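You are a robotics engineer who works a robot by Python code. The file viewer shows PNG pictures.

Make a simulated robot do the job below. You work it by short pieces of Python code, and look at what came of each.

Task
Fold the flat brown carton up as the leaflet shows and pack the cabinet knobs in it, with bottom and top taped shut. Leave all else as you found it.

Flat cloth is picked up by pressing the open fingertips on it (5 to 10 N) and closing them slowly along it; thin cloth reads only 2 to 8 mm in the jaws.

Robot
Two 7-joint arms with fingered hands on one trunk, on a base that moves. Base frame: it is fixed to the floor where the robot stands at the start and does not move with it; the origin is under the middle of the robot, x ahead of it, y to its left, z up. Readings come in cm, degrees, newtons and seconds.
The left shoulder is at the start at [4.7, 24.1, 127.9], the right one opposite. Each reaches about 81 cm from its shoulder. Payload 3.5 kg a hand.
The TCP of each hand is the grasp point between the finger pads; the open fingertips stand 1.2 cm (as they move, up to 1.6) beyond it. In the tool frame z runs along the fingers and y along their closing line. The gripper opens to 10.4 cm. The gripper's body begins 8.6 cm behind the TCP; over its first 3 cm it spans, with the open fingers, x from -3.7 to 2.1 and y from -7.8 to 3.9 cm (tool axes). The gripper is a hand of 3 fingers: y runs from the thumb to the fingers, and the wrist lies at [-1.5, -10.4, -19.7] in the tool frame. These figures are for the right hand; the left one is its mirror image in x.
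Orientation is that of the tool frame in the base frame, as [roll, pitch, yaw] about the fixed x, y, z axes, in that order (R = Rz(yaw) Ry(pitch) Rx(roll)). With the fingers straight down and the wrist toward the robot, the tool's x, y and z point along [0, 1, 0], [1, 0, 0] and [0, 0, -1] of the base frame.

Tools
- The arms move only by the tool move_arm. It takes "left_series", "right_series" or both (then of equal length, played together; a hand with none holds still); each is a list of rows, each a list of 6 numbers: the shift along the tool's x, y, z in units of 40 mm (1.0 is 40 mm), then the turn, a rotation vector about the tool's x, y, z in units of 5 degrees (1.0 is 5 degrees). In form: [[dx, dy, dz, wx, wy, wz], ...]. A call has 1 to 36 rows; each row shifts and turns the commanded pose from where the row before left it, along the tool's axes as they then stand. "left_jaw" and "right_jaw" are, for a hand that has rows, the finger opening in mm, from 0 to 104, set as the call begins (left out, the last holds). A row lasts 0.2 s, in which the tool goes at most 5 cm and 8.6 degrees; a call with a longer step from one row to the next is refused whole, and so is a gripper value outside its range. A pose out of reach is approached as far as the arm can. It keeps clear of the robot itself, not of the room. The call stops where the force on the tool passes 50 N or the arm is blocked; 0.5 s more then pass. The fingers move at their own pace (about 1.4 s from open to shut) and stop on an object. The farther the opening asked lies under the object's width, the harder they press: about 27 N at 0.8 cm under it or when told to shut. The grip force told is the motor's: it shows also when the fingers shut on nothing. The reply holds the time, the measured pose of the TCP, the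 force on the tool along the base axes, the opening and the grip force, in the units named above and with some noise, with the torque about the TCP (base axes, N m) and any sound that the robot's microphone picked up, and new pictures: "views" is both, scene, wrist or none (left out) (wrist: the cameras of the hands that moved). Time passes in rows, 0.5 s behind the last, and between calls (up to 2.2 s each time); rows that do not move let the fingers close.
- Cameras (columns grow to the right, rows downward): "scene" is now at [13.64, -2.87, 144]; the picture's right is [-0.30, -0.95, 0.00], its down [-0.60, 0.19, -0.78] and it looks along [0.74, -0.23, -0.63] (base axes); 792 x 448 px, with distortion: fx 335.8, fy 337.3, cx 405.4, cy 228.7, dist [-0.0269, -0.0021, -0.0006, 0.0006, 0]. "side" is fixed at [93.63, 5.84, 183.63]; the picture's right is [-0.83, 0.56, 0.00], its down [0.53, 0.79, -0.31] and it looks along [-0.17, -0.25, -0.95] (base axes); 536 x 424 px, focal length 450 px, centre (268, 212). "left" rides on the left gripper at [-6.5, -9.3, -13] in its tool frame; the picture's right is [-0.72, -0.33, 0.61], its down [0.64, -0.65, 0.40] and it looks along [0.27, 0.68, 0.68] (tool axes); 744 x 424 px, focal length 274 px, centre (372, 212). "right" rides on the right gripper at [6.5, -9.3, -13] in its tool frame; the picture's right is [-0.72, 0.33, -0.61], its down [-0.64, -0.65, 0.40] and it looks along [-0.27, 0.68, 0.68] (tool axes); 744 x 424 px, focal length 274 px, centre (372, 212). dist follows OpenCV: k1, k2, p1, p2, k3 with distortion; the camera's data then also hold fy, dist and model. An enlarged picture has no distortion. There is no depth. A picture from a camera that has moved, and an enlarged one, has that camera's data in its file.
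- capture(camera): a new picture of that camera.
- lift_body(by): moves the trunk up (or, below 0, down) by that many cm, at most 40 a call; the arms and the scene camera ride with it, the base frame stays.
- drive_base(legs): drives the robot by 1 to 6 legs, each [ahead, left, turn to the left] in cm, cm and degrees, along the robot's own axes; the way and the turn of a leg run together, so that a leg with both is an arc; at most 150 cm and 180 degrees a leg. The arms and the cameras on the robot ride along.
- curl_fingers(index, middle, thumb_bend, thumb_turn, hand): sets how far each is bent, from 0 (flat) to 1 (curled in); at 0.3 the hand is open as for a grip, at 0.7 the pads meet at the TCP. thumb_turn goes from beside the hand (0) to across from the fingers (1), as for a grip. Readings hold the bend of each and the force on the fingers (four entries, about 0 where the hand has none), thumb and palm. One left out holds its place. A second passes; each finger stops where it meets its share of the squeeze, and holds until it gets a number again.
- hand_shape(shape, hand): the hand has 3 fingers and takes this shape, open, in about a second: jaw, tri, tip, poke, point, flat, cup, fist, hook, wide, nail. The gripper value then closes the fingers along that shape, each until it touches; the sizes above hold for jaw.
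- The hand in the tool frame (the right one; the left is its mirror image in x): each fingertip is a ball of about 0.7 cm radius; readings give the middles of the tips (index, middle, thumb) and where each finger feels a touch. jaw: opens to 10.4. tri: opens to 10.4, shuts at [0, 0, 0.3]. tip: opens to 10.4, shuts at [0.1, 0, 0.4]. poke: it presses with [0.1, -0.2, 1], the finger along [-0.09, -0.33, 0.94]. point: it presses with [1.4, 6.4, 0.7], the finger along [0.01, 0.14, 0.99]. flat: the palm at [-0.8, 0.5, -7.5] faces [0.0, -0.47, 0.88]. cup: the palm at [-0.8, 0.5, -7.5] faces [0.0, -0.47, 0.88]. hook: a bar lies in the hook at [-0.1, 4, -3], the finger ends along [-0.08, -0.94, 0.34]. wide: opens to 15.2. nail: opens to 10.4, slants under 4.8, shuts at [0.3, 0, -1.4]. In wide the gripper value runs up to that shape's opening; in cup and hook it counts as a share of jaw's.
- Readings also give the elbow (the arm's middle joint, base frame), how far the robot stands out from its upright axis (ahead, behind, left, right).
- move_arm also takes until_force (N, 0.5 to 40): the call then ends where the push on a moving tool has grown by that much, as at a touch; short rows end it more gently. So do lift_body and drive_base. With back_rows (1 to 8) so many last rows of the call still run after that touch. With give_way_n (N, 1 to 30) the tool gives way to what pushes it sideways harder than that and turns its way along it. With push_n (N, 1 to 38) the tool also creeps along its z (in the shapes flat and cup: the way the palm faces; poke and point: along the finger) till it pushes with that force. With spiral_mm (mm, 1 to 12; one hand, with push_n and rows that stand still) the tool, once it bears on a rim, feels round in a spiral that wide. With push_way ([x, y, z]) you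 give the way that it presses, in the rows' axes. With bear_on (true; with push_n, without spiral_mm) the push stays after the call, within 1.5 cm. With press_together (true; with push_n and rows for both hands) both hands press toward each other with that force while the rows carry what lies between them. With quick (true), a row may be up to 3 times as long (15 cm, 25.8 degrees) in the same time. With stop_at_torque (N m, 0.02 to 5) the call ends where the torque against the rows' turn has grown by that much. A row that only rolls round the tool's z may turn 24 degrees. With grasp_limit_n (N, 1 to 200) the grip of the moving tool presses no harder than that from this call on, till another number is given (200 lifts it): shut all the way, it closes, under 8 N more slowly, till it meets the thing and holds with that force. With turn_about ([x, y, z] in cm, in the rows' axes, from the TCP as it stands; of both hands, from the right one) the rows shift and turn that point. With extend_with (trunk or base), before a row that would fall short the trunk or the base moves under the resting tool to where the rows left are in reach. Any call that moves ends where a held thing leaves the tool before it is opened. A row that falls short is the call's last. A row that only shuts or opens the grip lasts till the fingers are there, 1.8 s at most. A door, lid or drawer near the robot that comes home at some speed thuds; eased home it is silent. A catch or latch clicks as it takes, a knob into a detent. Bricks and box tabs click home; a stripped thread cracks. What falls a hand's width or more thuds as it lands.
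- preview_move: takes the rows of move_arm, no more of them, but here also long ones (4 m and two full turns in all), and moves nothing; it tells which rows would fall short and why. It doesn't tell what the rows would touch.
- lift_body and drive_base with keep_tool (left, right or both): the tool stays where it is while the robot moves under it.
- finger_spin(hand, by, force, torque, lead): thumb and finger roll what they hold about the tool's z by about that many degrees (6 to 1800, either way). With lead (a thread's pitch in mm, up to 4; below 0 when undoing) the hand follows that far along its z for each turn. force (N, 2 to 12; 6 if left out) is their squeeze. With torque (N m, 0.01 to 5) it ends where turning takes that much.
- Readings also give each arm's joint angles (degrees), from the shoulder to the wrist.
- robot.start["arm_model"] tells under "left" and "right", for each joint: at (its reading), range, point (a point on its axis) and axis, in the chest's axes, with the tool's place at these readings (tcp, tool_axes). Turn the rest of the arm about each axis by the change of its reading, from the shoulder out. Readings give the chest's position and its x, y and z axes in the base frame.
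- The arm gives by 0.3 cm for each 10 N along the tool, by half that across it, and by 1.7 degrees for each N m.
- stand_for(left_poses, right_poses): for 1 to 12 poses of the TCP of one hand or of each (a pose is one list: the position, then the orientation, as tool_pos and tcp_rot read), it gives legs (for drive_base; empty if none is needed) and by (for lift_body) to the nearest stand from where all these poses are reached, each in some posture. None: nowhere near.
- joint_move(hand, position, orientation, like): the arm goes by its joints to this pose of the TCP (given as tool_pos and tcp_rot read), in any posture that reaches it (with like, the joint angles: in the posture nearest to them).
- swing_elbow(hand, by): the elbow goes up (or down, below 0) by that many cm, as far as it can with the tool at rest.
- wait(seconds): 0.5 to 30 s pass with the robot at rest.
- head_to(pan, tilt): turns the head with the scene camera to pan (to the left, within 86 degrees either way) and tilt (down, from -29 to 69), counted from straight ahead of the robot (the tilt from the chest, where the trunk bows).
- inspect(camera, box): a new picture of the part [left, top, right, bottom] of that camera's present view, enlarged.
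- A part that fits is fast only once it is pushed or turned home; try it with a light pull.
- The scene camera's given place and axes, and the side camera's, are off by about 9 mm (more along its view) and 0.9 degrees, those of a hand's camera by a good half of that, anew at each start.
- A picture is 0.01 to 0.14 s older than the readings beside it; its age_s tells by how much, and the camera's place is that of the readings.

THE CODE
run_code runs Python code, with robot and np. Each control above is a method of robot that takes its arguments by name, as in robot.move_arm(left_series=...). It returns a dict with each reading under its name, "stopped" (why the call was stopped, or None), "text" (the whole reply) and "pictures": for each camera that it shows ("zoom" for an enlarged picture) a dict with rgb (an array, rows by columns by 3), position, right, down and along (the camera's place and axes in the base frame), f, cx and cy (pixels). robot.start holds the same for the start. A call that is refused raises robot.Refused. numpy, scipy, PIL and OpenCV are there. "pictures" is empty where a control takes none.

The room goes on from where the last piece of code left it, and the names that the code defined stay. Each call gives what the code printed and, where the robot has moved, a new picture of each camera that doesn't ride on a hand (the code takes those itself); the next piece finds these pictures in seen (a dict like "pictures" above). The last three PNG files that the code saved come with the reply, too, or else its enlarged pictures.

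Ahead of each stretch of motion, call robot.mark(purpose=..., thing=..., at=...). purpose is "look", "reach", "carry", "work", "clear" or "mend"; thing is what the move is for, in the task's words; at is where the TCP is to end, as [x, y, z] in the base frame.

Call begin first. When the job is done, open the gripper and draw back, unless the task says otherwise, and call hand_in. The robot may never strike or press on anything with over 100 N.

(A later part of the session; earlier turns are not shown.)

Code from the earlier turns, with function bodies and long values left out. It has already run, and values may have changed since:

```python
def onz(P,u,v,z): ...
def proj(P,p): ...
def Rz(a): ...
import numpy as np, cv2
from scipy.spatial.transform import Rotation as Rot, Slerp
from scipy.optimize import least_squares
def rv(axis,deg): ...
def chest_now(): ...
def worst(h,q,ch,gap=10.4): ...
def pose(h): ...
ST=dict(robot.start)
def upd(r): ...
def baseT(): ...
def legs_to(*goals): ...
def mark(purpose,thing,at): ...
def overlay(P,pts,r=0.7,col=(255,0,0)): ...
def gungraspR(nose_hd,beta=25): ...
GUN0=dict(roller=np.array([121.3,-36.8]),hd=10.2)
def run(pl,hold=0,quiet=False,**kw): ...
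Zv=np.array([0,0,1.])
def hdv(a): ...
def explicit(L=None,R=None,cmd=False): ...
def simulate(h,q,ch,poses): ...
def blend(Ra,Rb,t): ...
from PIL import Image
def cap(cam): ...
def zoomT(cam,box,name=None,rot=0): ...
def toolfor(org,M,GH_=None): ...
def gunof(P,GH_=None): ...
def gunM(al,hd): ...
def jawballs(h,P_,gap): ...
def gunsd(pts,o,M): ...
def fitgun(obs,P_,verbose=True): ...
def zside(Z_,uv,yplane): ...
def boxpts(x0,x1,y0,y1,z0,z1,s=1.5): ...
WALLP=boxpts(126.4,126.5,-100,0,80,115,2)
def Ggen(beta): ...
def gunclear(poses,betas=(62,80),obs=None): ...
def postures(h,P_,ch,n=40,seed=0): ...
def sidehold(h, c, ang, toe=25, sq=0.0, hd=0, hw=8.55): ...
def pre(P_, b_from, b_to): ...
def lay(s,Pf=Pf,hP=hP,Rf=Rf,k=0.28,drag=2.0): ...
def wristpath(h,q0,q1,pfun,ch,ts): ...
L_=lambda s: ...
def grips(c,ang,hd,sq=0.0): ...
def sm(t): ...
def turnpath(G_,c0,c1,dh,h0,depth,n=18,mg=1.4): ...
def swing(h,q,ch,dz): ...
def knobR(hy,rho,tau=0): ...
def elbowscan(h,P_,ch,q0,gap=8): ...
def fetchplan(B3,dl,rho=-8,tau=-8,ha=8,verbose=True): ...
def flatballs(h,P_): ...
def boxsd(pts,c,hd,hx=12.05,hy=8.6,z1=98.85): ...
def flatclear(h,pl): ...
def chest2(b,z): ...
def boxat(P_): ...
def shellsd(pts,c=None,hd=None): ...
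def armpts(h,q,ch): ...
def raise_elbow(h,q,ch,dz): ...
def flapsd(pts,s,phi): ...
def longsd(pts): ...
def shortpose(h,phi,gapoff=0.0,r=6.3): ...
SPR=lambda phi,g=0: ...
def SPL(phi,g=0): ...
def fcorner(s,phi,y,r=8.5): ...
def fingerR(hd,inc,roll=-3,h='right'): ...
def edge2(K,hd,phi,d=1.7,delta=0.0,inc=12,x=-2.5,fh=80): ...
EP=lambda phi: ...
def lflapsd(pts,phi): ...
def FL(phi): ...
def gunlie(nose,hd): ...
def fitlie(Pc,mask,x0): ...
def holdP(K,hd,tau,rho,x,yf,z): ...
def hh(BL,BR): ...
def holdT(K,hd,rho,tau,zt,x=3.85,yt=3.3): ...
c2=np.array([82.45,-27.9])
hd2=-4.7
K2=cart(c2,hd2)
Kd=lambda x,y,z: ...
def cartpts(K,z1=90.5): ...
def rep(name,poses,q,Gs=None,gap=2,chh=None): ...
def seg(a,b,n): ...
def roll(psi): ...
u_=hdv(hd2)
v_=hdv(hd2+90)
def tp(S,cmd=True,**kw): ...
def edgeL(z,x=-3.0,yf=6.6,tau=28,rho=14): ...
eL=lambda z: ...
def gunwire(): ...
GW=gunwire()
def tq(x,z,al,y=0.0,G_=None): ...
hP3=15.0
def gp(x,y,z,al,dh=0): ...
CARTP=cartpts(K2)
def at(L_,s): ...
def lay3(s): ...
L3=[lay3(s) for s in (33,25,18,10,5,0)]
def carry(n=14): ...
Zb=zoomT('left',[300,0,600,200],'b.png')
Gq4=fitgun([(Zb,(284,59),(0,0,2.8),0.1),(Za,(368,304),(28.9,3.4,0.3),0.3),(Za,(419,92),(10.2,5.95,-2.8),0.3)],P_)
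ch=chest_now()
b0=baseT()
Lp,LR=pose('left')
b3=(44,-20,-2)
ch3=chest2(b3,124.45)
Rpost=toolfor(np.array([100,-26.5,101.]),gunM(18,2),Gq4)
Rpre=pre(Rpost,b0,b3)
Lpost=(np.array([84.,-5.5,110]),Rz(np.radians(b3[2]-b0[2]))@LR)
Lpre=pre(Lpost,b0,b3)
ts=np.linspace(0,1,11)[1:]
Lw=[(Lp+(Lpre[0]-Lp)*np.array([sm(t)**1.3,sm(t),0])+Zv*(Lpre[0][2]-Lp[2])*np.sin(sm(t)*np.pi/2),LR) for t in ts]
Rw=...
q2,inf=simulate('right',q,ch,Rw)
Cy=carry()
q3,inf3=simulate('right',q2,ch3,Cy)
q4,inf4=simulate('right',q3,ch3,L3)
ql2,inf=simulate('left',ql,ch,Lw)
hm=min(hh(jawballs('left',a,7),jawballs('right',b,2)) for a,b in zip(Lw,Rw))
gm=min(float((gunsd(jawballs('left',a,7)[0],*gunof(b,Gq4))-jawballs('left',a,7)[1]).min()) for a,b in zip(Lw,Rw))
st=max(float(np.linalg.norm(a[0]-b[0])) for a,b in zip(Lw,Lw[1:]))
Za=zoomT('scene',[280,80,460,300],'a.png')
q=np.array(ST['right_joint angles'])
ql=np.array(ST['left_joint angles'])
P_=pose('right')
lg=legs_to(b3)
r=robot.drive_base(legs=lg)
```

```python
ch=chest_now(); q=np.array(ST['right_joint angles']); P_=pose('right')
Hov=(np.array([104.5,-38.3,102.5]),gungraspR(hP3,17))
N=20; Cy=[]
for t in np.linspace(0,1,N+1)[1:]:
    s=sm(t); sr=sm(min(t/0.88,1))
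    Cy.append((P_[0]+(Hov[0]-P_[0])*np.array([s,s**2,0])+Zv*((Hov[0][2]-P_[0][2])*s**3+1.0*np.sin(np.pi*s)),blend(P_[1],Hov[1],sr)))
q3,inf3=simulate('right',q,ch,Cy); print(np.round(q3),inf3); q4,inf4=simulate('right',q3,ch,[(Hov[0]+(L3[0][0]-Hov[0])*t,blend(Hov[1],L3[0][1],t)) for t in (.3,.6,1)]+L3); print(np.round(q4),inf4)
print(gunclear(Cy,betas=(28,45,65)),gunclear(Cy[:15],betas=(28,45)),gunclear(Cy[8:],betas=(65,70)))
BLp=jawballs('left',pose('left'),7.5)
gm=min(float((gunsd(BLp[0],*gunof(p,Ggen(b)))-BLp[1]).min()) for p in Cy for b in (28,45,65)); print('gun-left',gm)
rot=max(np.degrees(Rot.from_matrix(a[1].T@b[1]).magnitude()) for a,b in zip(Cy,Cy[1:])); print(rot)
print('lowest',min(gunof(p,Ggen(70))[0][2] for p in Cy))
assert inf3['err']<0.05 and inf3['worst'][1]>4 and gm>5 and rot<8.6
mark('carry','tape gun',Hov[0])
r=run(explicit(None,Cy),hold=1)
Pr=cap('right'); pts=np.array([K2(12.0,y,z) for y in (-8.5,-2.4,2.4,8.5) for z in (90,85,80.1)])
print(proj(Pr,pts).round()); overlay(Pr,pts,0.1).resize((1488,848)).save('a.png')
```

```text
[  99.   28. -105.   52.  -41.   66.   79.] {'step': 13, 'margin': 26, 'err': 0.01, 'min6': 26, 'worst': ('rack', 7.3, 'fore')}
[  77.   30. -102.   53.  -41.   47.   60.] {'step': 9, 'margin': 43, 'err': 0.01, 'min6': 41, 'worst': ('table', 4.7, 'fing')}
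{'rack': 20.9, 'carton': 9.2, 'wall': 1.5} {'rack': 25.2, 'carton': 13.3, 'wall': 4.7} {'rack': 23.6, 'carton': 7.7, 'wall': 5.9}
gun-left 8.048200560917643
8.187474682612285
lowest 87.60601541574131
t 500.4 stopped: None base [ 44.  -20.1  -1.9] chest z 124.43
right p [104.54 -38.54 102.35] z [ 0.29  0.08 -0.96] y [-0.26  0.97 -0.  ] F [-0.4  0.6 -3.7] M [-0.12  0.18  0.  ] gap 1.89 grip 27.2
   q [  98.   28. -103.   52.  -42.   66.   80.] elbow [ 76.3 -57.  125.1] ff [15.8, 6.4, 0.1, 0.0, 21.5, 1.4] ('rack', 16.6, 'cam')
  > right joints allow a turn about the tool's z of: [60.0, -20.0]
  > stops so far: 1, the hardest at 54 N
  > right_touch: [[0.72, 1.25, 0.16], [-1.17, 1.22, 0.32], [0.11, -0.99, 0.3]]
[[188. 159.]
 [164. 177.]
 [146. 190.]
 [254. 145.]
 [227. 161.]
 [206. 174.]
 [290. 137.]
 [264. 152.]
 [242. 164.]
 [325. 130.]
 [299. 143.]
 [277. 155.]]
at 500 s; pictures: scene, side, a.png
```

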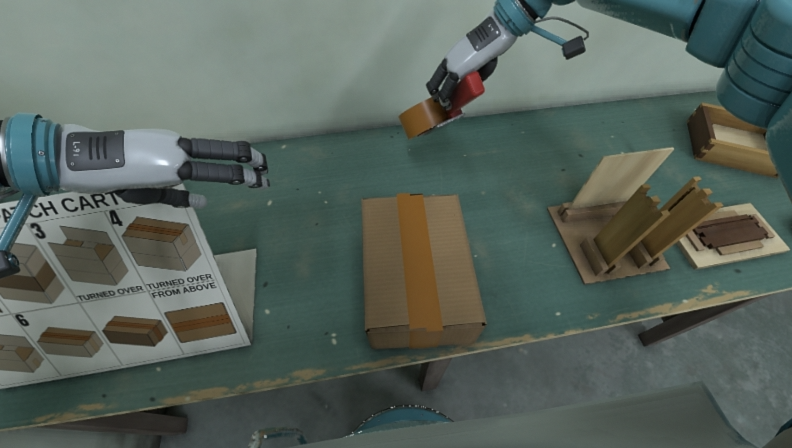

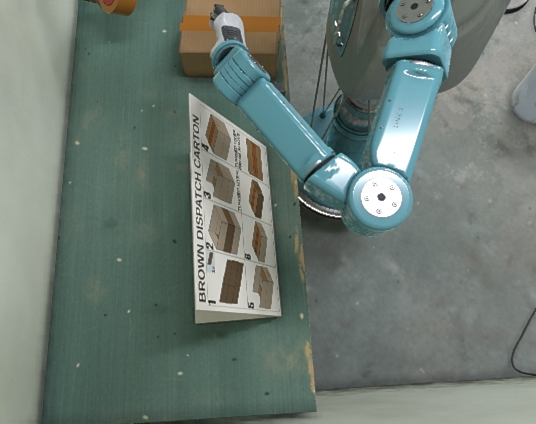

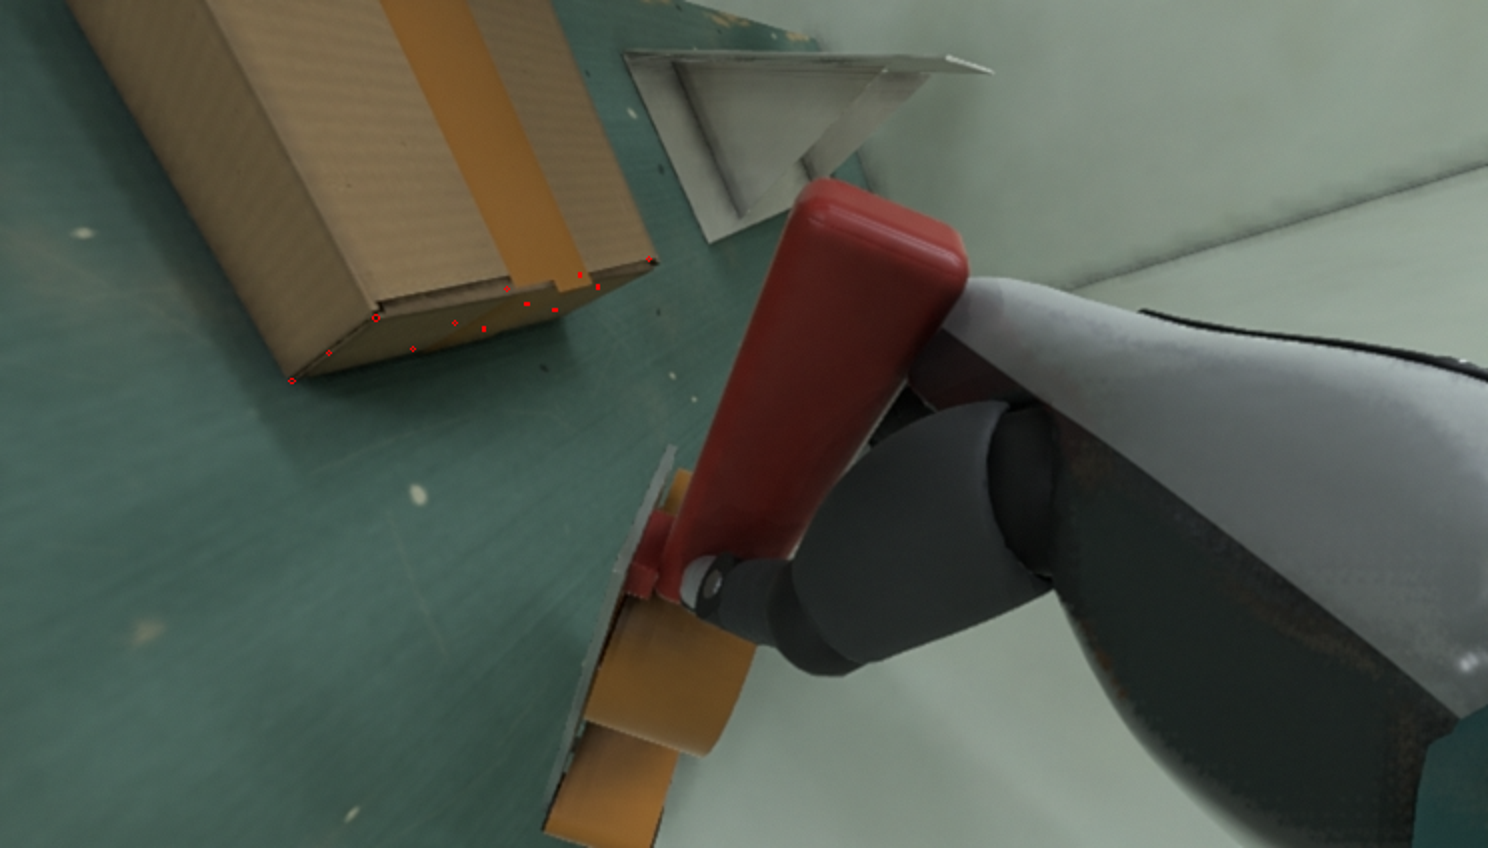

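```python
Zr=zoomT('right',[185,115,335,200])
im=Zr['rgb']; Image.fromarray(im).resize((1488,848),Image.LANCZOS).save('a.png')
# rectify the far wall
def rect(Pc,x,scale=40):
    ys=np.arange(9.5,-9.5,-1/scale)[::-1]; zs=np.arange(91.5,79.5,-1/scale)
    Y,Z=np.meshgrid(ys,zs); pts=np.array([*c2[:2],0])+u_*(x+0.04*Y[...,None])+v_*Y[...,None]+Zv*Z[...,None]
    uv=proj(Pc,pts.reshape(-1,3)).reshape(*Y.shape,2).astype('f4')
    return cv2.remap(Pc['rgb'],uv[...,0],uv[...,1],cv2.INTER_CUBIC)
acc=np.mean([zoomT('right',[185,115,335,200])['rgb'].astype(float) for i in range(4)],0)
Zr2=dict(Zr); Zr2['rgb']=np.clip((acc/255)**0.7*1.5*255,0,255).astype('u1')
Image.fromarray(Zr2['rgb']).resize((1488,848),Image.LANCZOS).save('b.png')
Image.fromarray(rect(Zr2,12.15)).save('c.png')
```

```text
at 500 s; pictures: a.png, b.png, c.png
```

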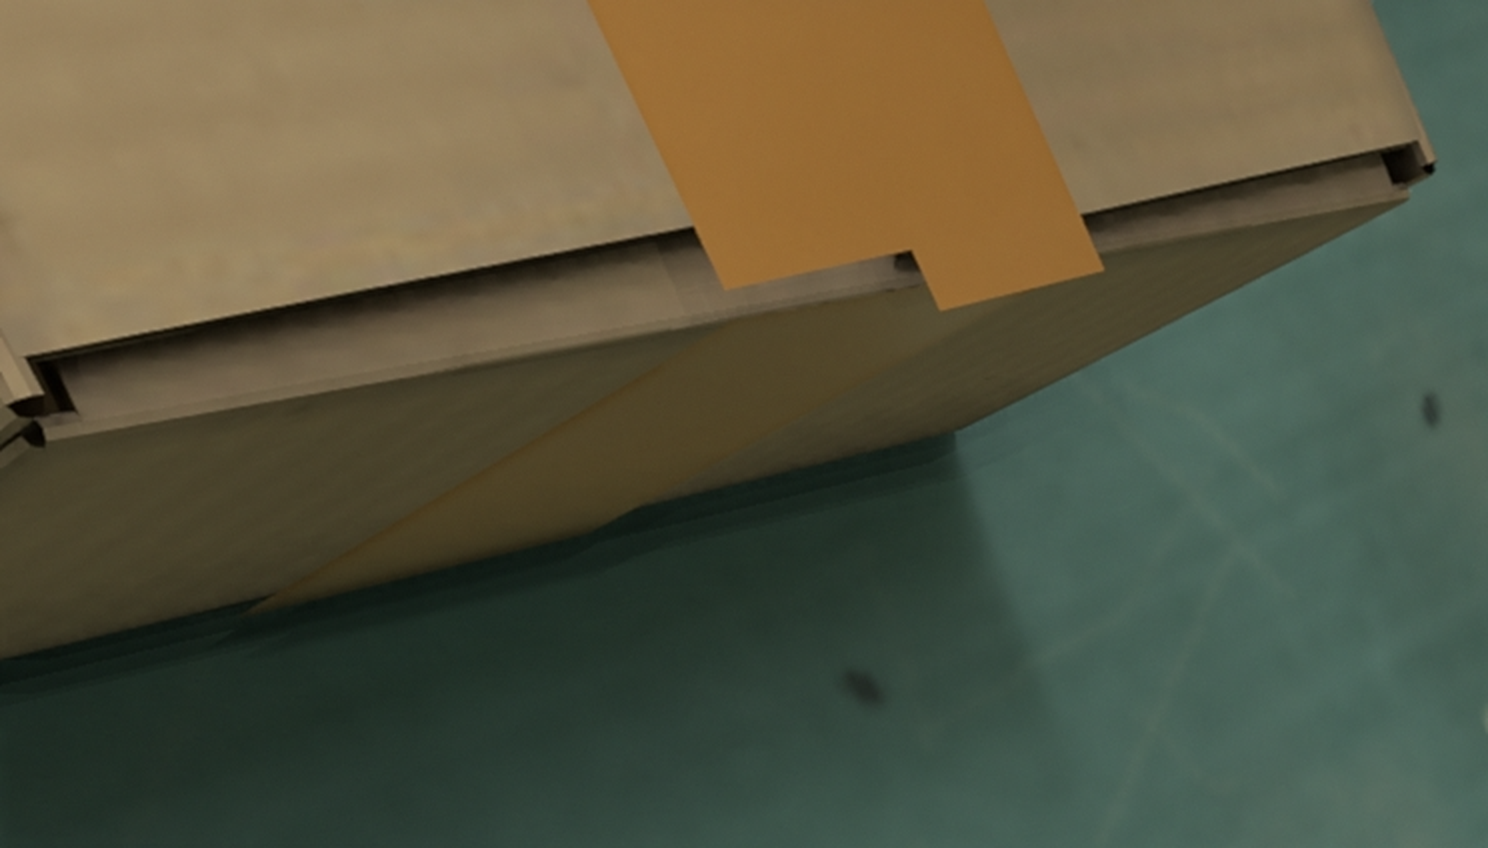

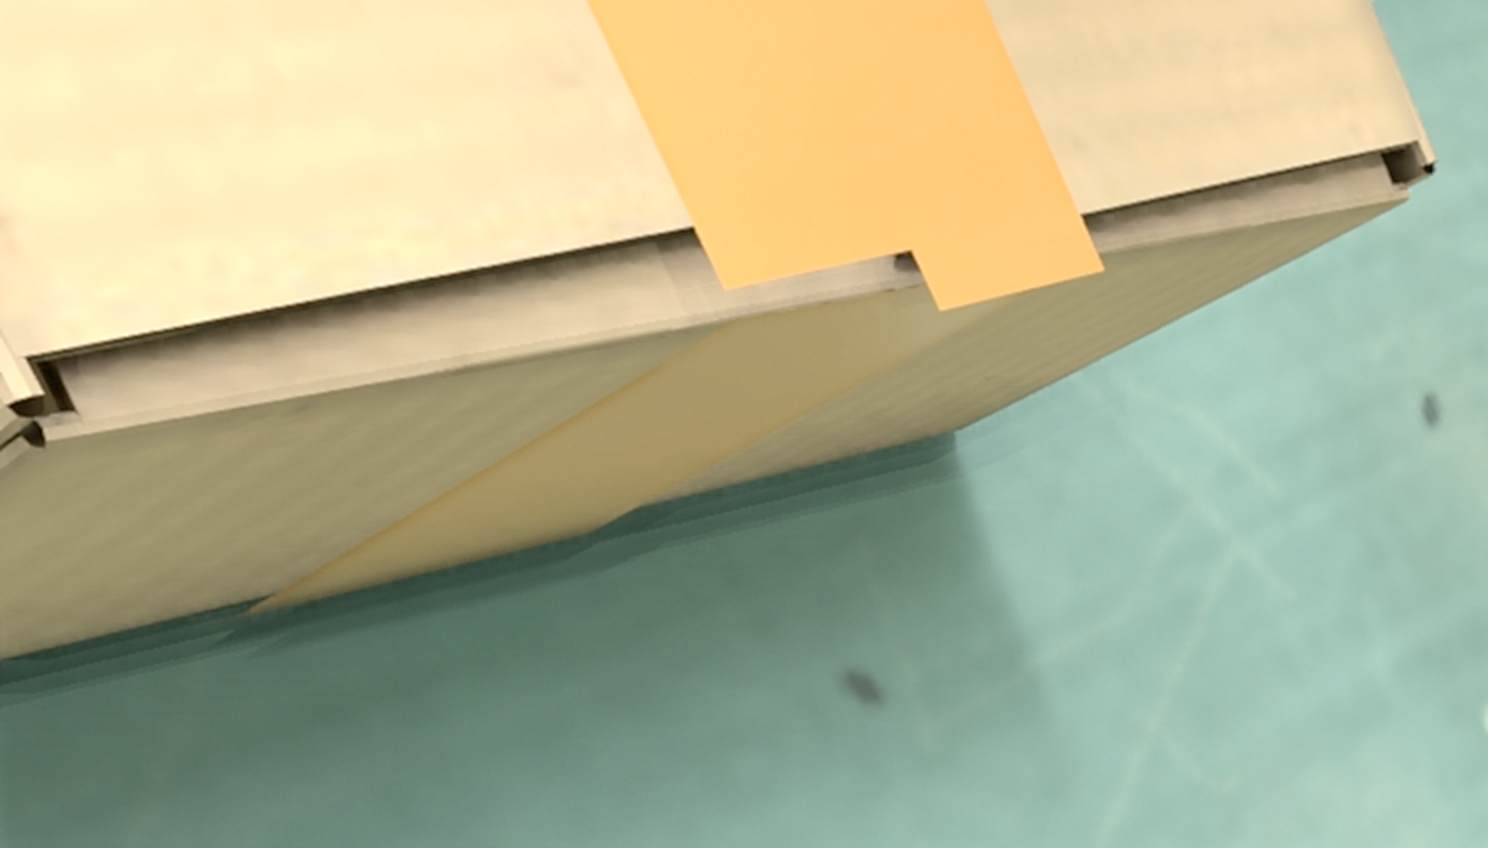

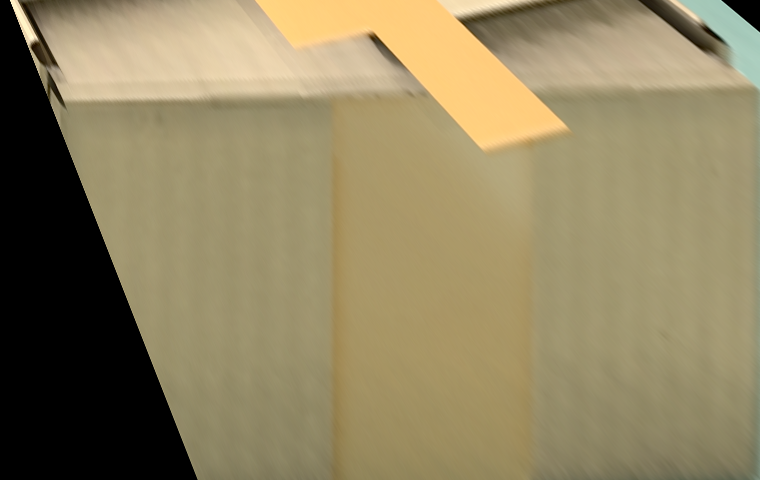

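```python
Za=zoomT('scene',[385,40,515,150]); Pr=cap('right'); P_=pose('right')
o,M=gunof(P_,Ggen(65)); print(o.round(1))
overlay(Za,o+GW@M.T,0.04,(0,255,0)).resize((1584,894)).save('a.png'); overlay(Pr,o+GW@M.T,0.03,(0,255,0)).resize((1488,848)).save('b.png')
Zc=zoomT('side',[70,0,170,40]); overlay(Zc,o+GW@M.T,0.04,(0,255,0)).resize((1072,848)).save('c.png')
```

```text
[117.8 -38.5  88.6]
at 500 s; pictures: a.png, b.png, c.png
```

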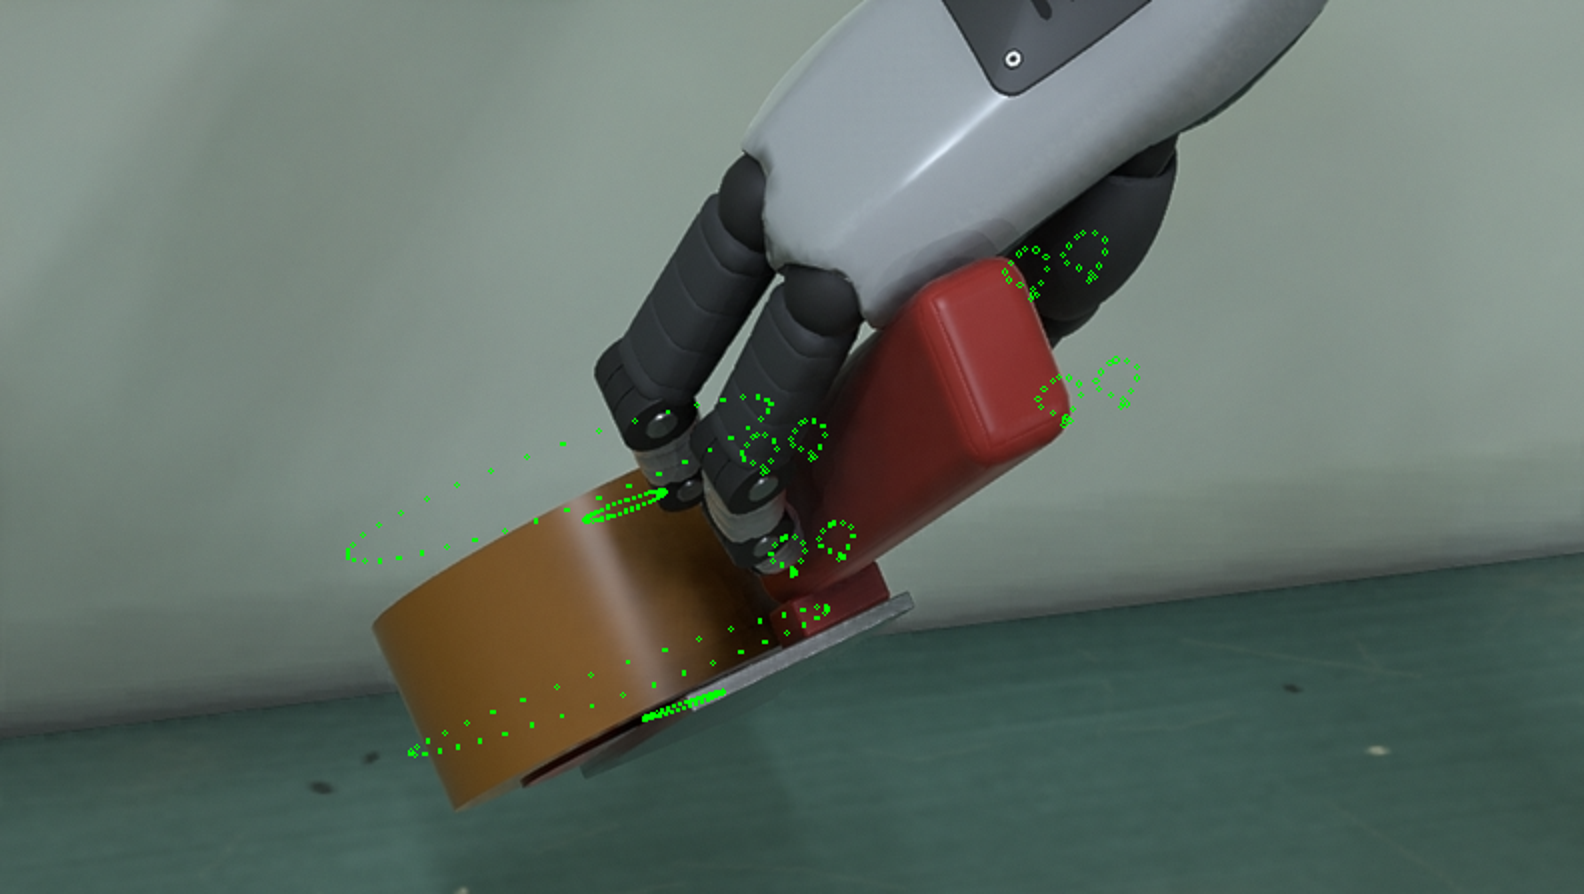

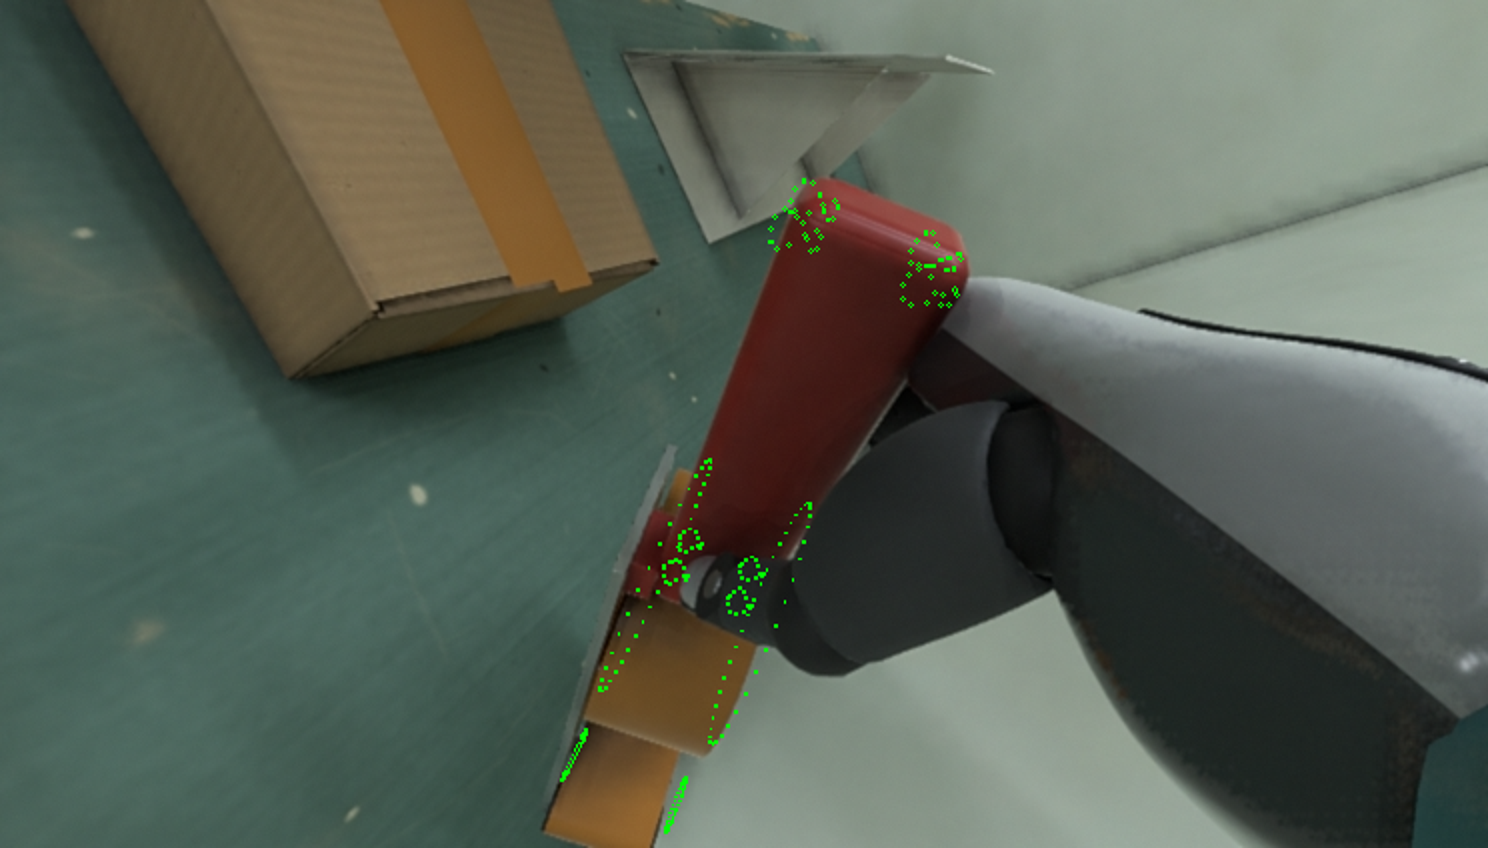

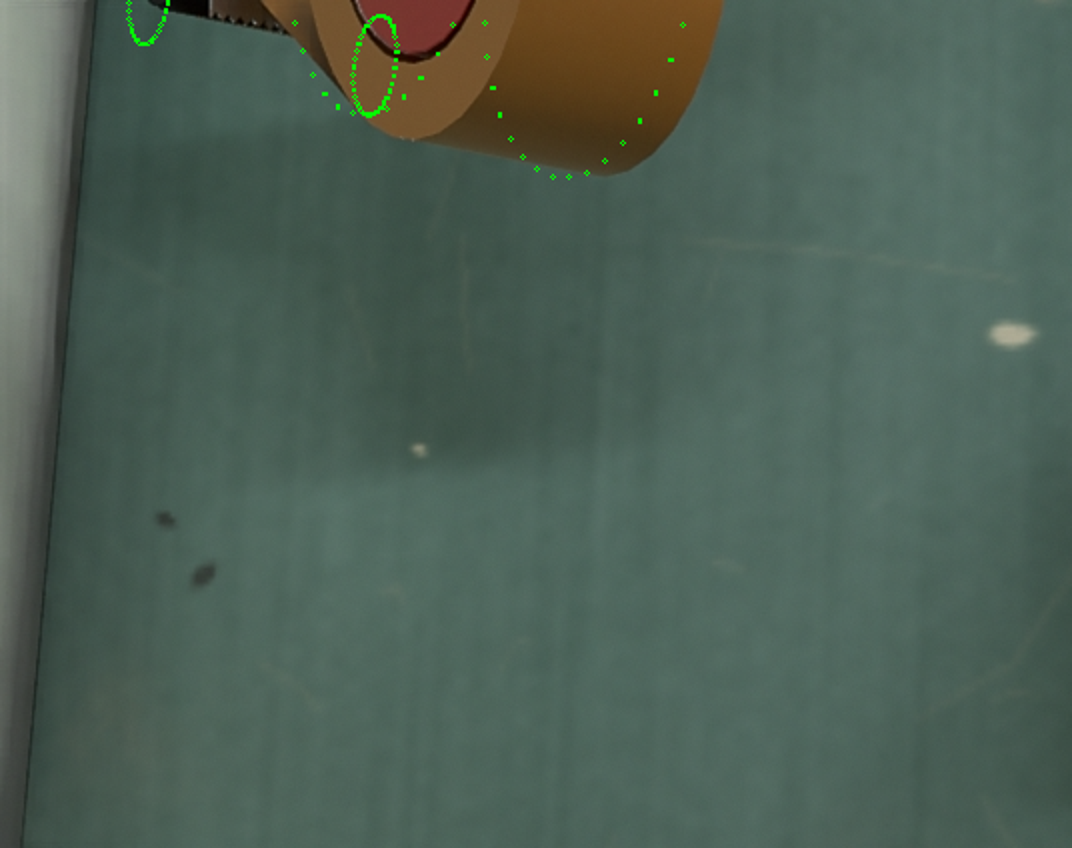

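```python
def fitg2(obs,P_,G0):
    g0=np.array([18.8,3.0,0.1]); c0=G0[0]+G0[1]@g0
    def mk(x):
        Mt=Rot.from_rotvec(np.radians(x[3:6])).as_matrix()@G0[1]; return (c0+x[:3]-Mt@g0,Mt)
    def res(x):
        o,M=gunof(P_,mk(x)); r=list(x[:3]/0.5)+list(x[3:6]/12)
        for Pc,uv,g_,sg in obs:
            p=o+M@np.array(g_); r+=list((proj(Pc,p)[0]-np.array(uv))*((p-Pc['position'])@Pc['along'])/Pc['f']/sg)
        return np.array(r)
    s=least_squares(res,np.zeros(6)); print(np.round(s.x,2),np.round(s.fun[6:],1)); return mk(s.x)
G6=fitg2([(Za,(497,179),(29,3.37,0.3),0.3),(Pr,(444,108),(29,3.37,0.3),0.3),(Pr,(273,413),(0,-1.17,2.4),0.4),(Zc,(205,69),(10.2,11.2,-2.4),0.5),(Zc,(302,87),(10.2,11.2,2.4),0.5),(Za,(188,312),(10.2,11.2,-2.4),0.4),(Za,(228,404),(10.2,11.2,2.4),0.4)],P_,Ggen(65))
o,M=gunof(P_,G6); print('roller',o.round(1),'steep',np.degrees(np.arcsin(M[2,0])).round(1),'nose hd',np.degrees(np.arctan2(-M[1,0],-M[0,0])).round(1),'b',M[:,1].round(2),'TCP in gun',(M.T@(P_[0]-o)).round(1))
overlay(Za,o+GW@M.T,0.04,(0,255,0)).resize((1584,894)).save('a.png'); overlay(Pr,o+GW@M.T,0.03,(0,255,0)).resize((1488,848)).save('b.png')
print(np.round(G6[1],2))
```

```text
[-0.2   0.48  0.72  8.37  1.6  -2.19] [-0.8 -0.1 -0.7  0.8 -0.2  0.3  2.  -1.5  2.1 -1.2 -0.6 -1.4 -0.5 -1.1]
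roller [118.2 -40.1  88.2] steep 48.6 nose hd 4.7 b [-0.25  0.96 -0.15] TCP in gun [19.5  2.8  0.1]
[[ 0.4   0.04  0.92]
 [ 0.12  0.99 -0.09]
 [-0.91  0.14  0.39]]
at 500 s; pictures: a.png, b.png
```

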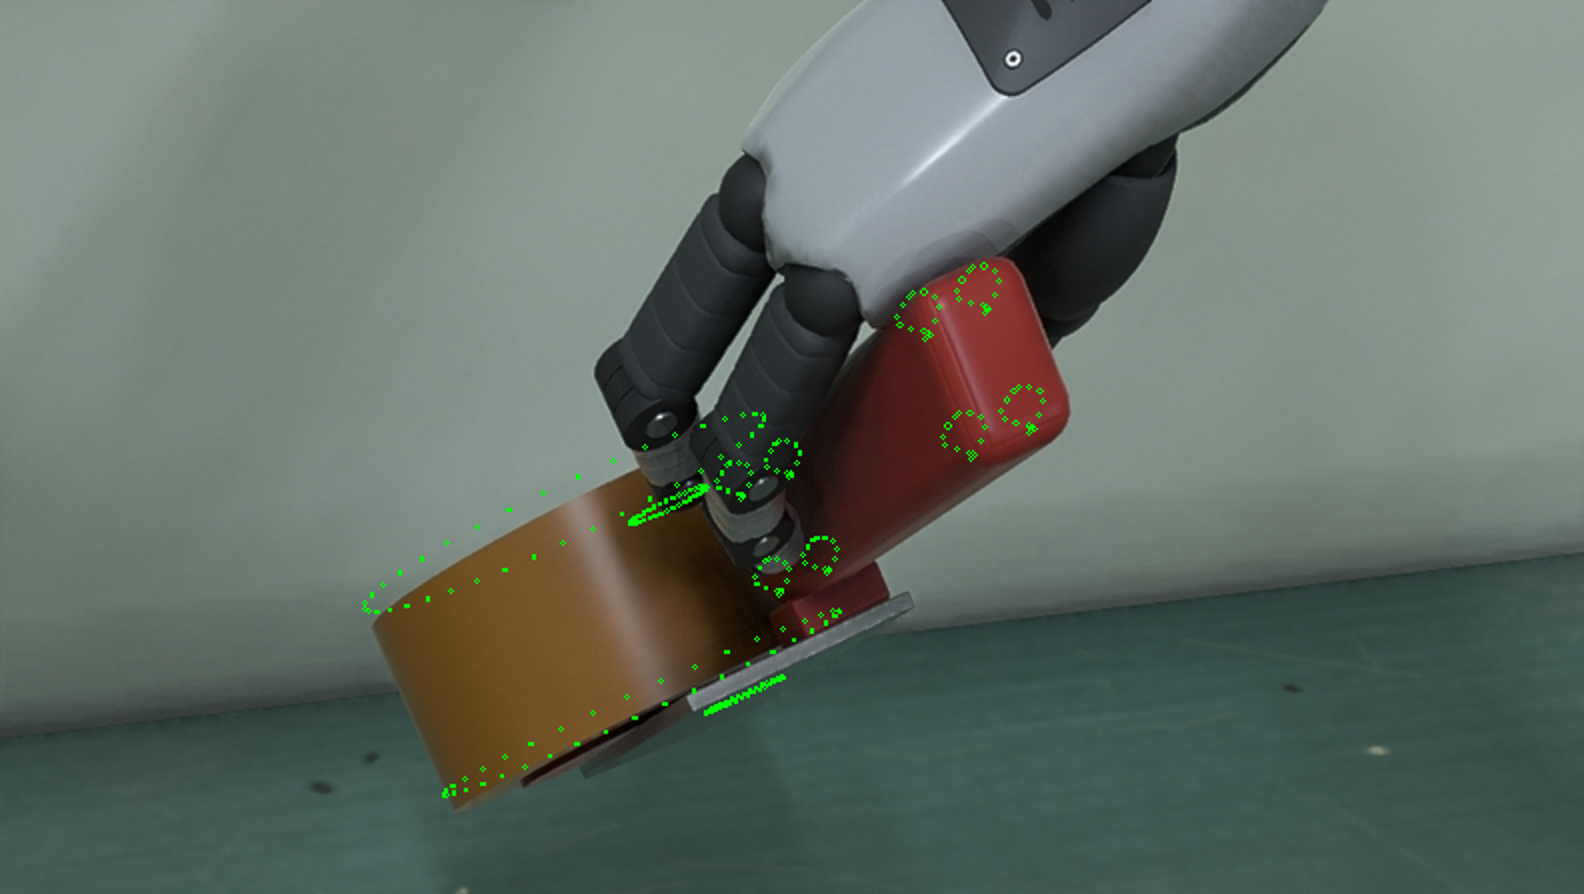

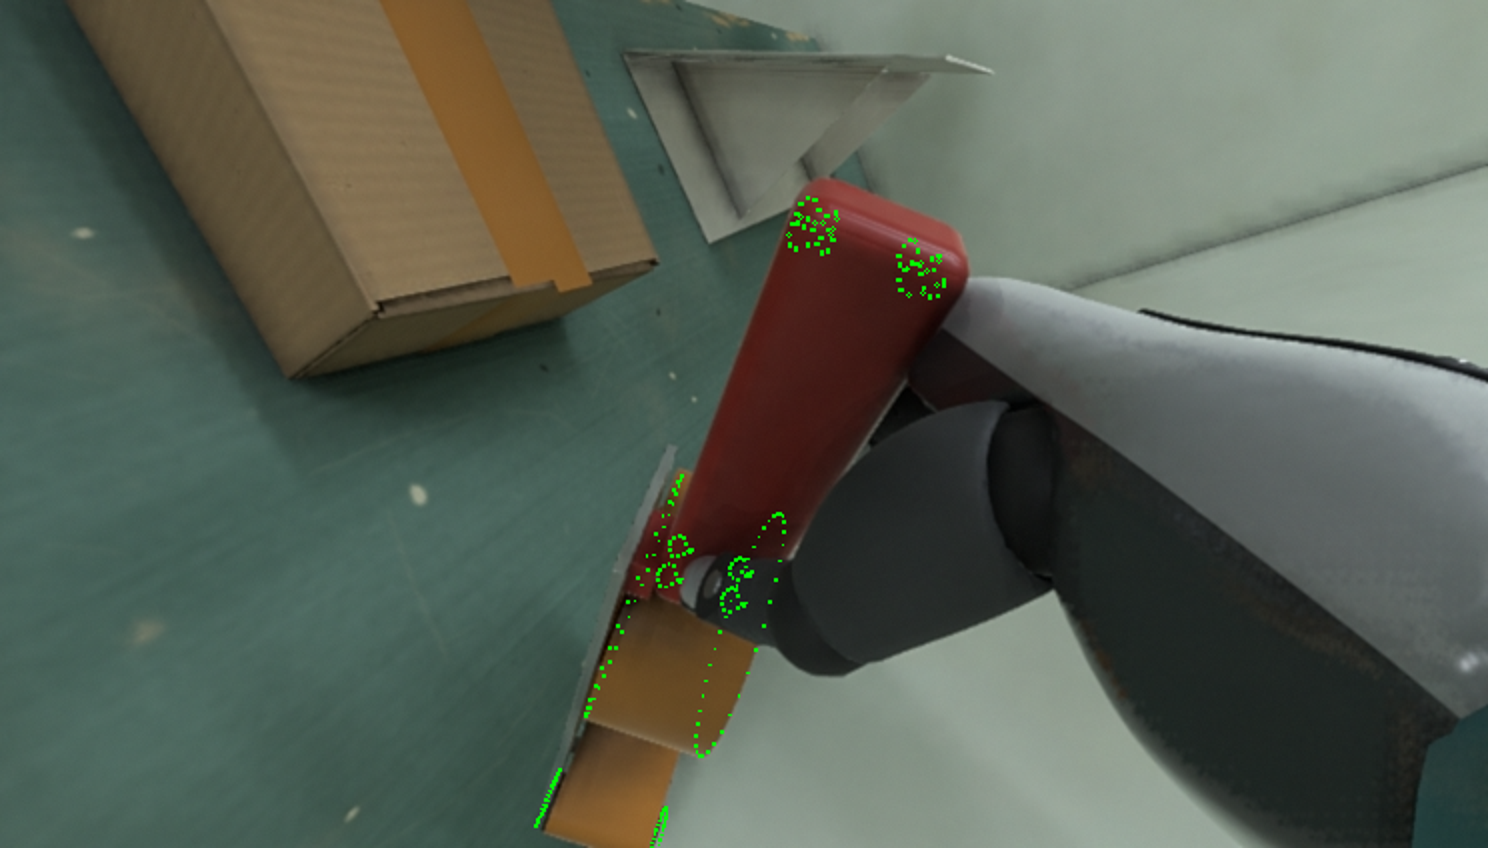

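```python
ch=chest_now(); q=np.array(ST['right_joint angles']); P_=pose('right')
Rr=rv(hdv(hP3),3)
def lay4(s):
    p,R=lay3(s); return (p,Rr@R)
T0=lay4(33)
Lw_=[(P_[0]+(T0[0]-P_[0])*t,blend(P_[1],T0[1],min(1,t*1.1))) for t in (0.06,0.22,0.45,0.68,0.87,1.0)]+[lay4(s) for s in (29.5,25.5,21.5,17.5,13.5,10,7,4.5,2.4,0.9,0)]
q4,inf=simulate('right',q,ch,Lw_); print(np.round(q4),inf)
for p in Lw_[:6]:
    o,M=gunof(p,G6); print(p[0].round(1),'tip',(o+M@[-1.0,0,3.0]).round(1),'wall',round(float(gunsd(WALLP,o,M).min()),1),'carton',round(float(gunsd(CARTP,o,M).min()),1))
print([round(float((boxsd(c,c2,hd2,z1=90.5)-r_).min()),1) for c,r_ in (jawballs('right',P,2) for P in Lw_)])
assert inf['err']<0.05
mark('carry','tape gun',Lw_[-1][0])
r=run(explicit(None,Lw_),hold=2)
Pr=cap('right'); Image.fromarray(Pr['rgb']).resize((1488,848)).save('b.png'); Za=zoomT('scene',[380,90,560,250],'a.png')
```

```text
[ 75.  30. -99.  49. -40.  50.  57.] {'step': 6, 'margin': 44, 'err': 0.01, 'min6': 44, 'worst': ('table', 4.9, 'fing')}
[104.5 -38.5 101.8] tip [116.9 -40.8  85.2] wall 5.2 carton 11.1
[104.4 -38.5 100.5] tip [117.6 -40.5  84.3] wall 4.8 carton 10.8
[104.3 -38.5  98.5] tip [118.4 -40.   83.1] wall 4.2 carton 10.7
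[104.2 -38.5  96.5] tip [119.2 -39.6  81.9] wall 3.6 carton 9.2
[104.2 -38.5  94.8] tip [119.9 -39.3  81. ] wall 3.2 carton 7.6
[104.1 -38.5  93.7] tip [119.9 -39.2  80.1] wall 3.1 carton 6.6
[13.7, 12.7, 11.3, 10.0, 8.8, 8.1, 7.0, 5.8, 4.5, 3.4, 2.4, 2.2, 2.0, 2.1, 2.1, 2.0, 1.9]
t 504.3 stopped: None base [ 44.  -20.1  -1.9] chest z 124.44
right p [101.33 -39.14  83.41] z [ 0.36  0.15 -0.92] y [-0.26  0.97  0.05] F [-0.1 -0.1 -0.8] M [-0.02 -0.17  0.05] gap 1.91 grip 26.8
   q [ 74.  30. -98.  50. -41.  51.  58.] elbow [ 73.6 -57.8 113.8] ff [14.7, 6.8, 0.0, 0.0, 21.5, 0.0] ('table', 5.0, 'fing')
  > right joints allow a turn about the tool's z of: [260.0, -40.0]
  > stops so far: 1, the hardest at 54 N
  > right_touch: [[0.57, 1.42, 0.31], [-1.22, 1.16, 0.0], [0.09, -0.88, 0.34]]
at 504 s; pictures: scene, side, b.png, a.png
```

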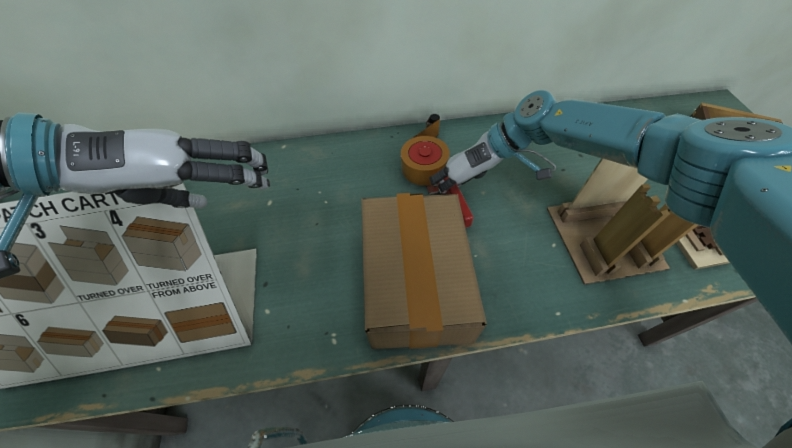

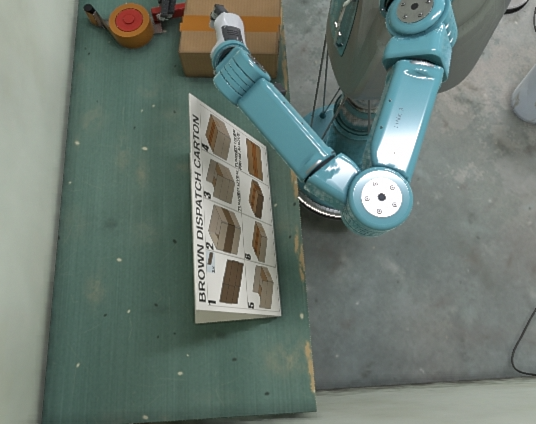

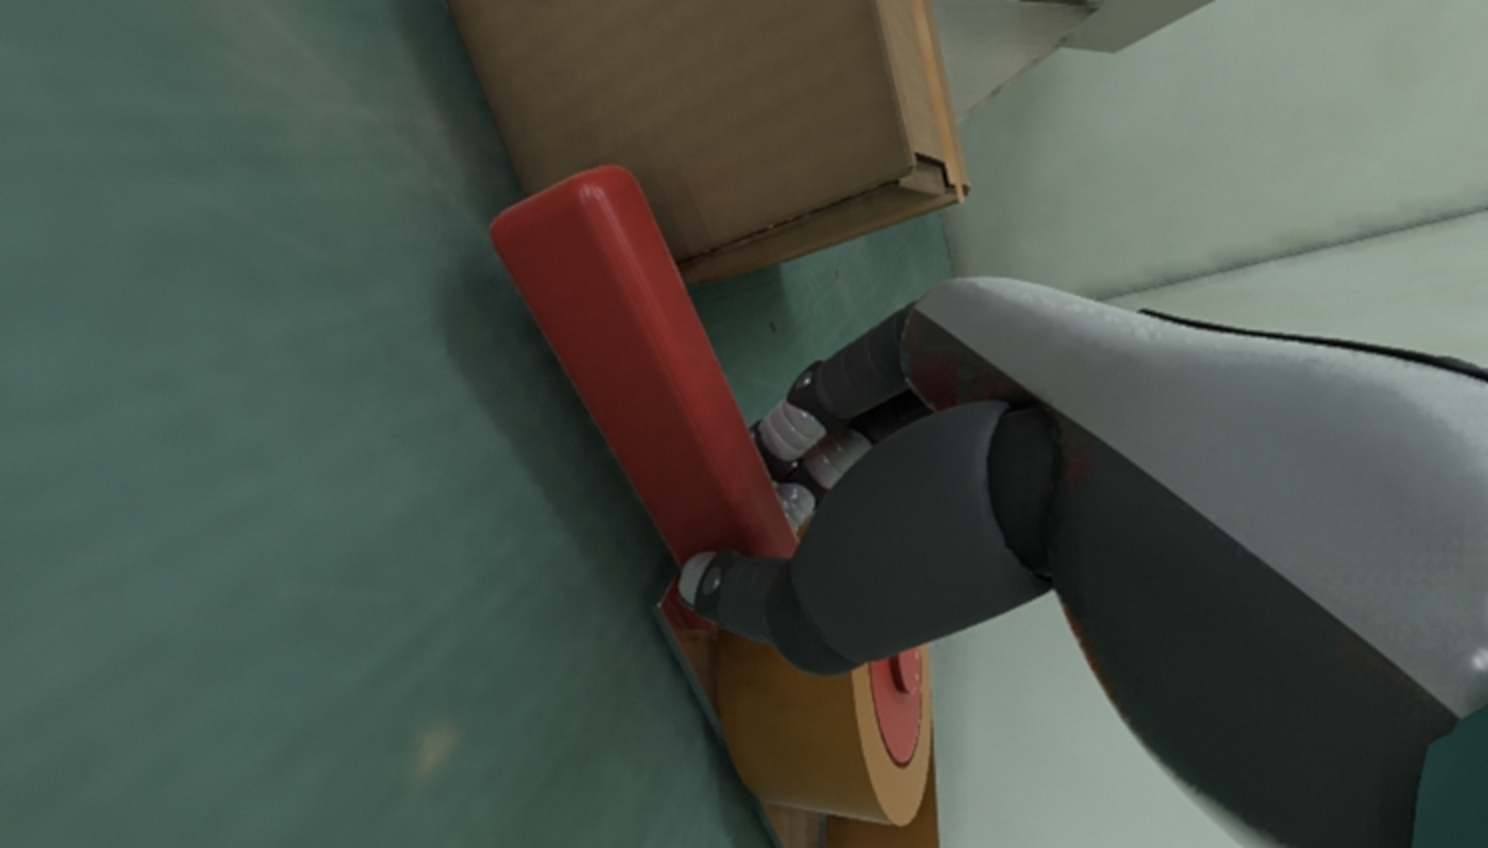

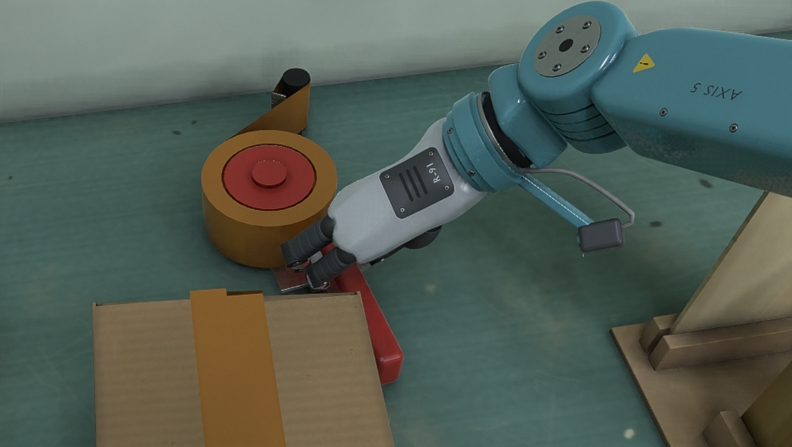

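```python
S0=robot.start['pictures']['side']['rgb'] if 'side' in robot.start.get('pictures',{}) else None
print(list(robot.start.get('pictures',{}).keys()))
Pd=cap('side')
if S0 is not None:
    a=Image.fromarray(S0).crop((40,0,300,110)).resize((1300,550),Image.LANCZOS); b=Image.fromarray(Pd['rgb']).crop((40,0,300,110)).resize((1300,550),Image.LANCZOS)
    im=Image.new('RGB',(1300,1100)); im.paste(a,(0,0)); im.paste(b,(0,550)); im.save('a.png')
print('roller top',onz(Za,295,77,85.9).round(1),'hub top',onz(Za,269,171,86.3).round(1),'handle end',onz(Za,390,355,84.4).round(1))
o0,M0=gunlie(GUN0['roller'],GUN0['hd']); print((o0+M0@[10.2,5.95,0]).round(1),(o0+M0@[29,3.37,0]).round(1))
```

```text
['scene', 'right', 'left', 'side']
roller top [120.1 -39.5  85.9] hub top [109.1 -34.9  86.3] handle end [ 91.8 -40.1  84.4]
[110.2 -32.8  83.2] [ 92.2 -38.6  83.2]
at 504 s; pictures: a.png
```

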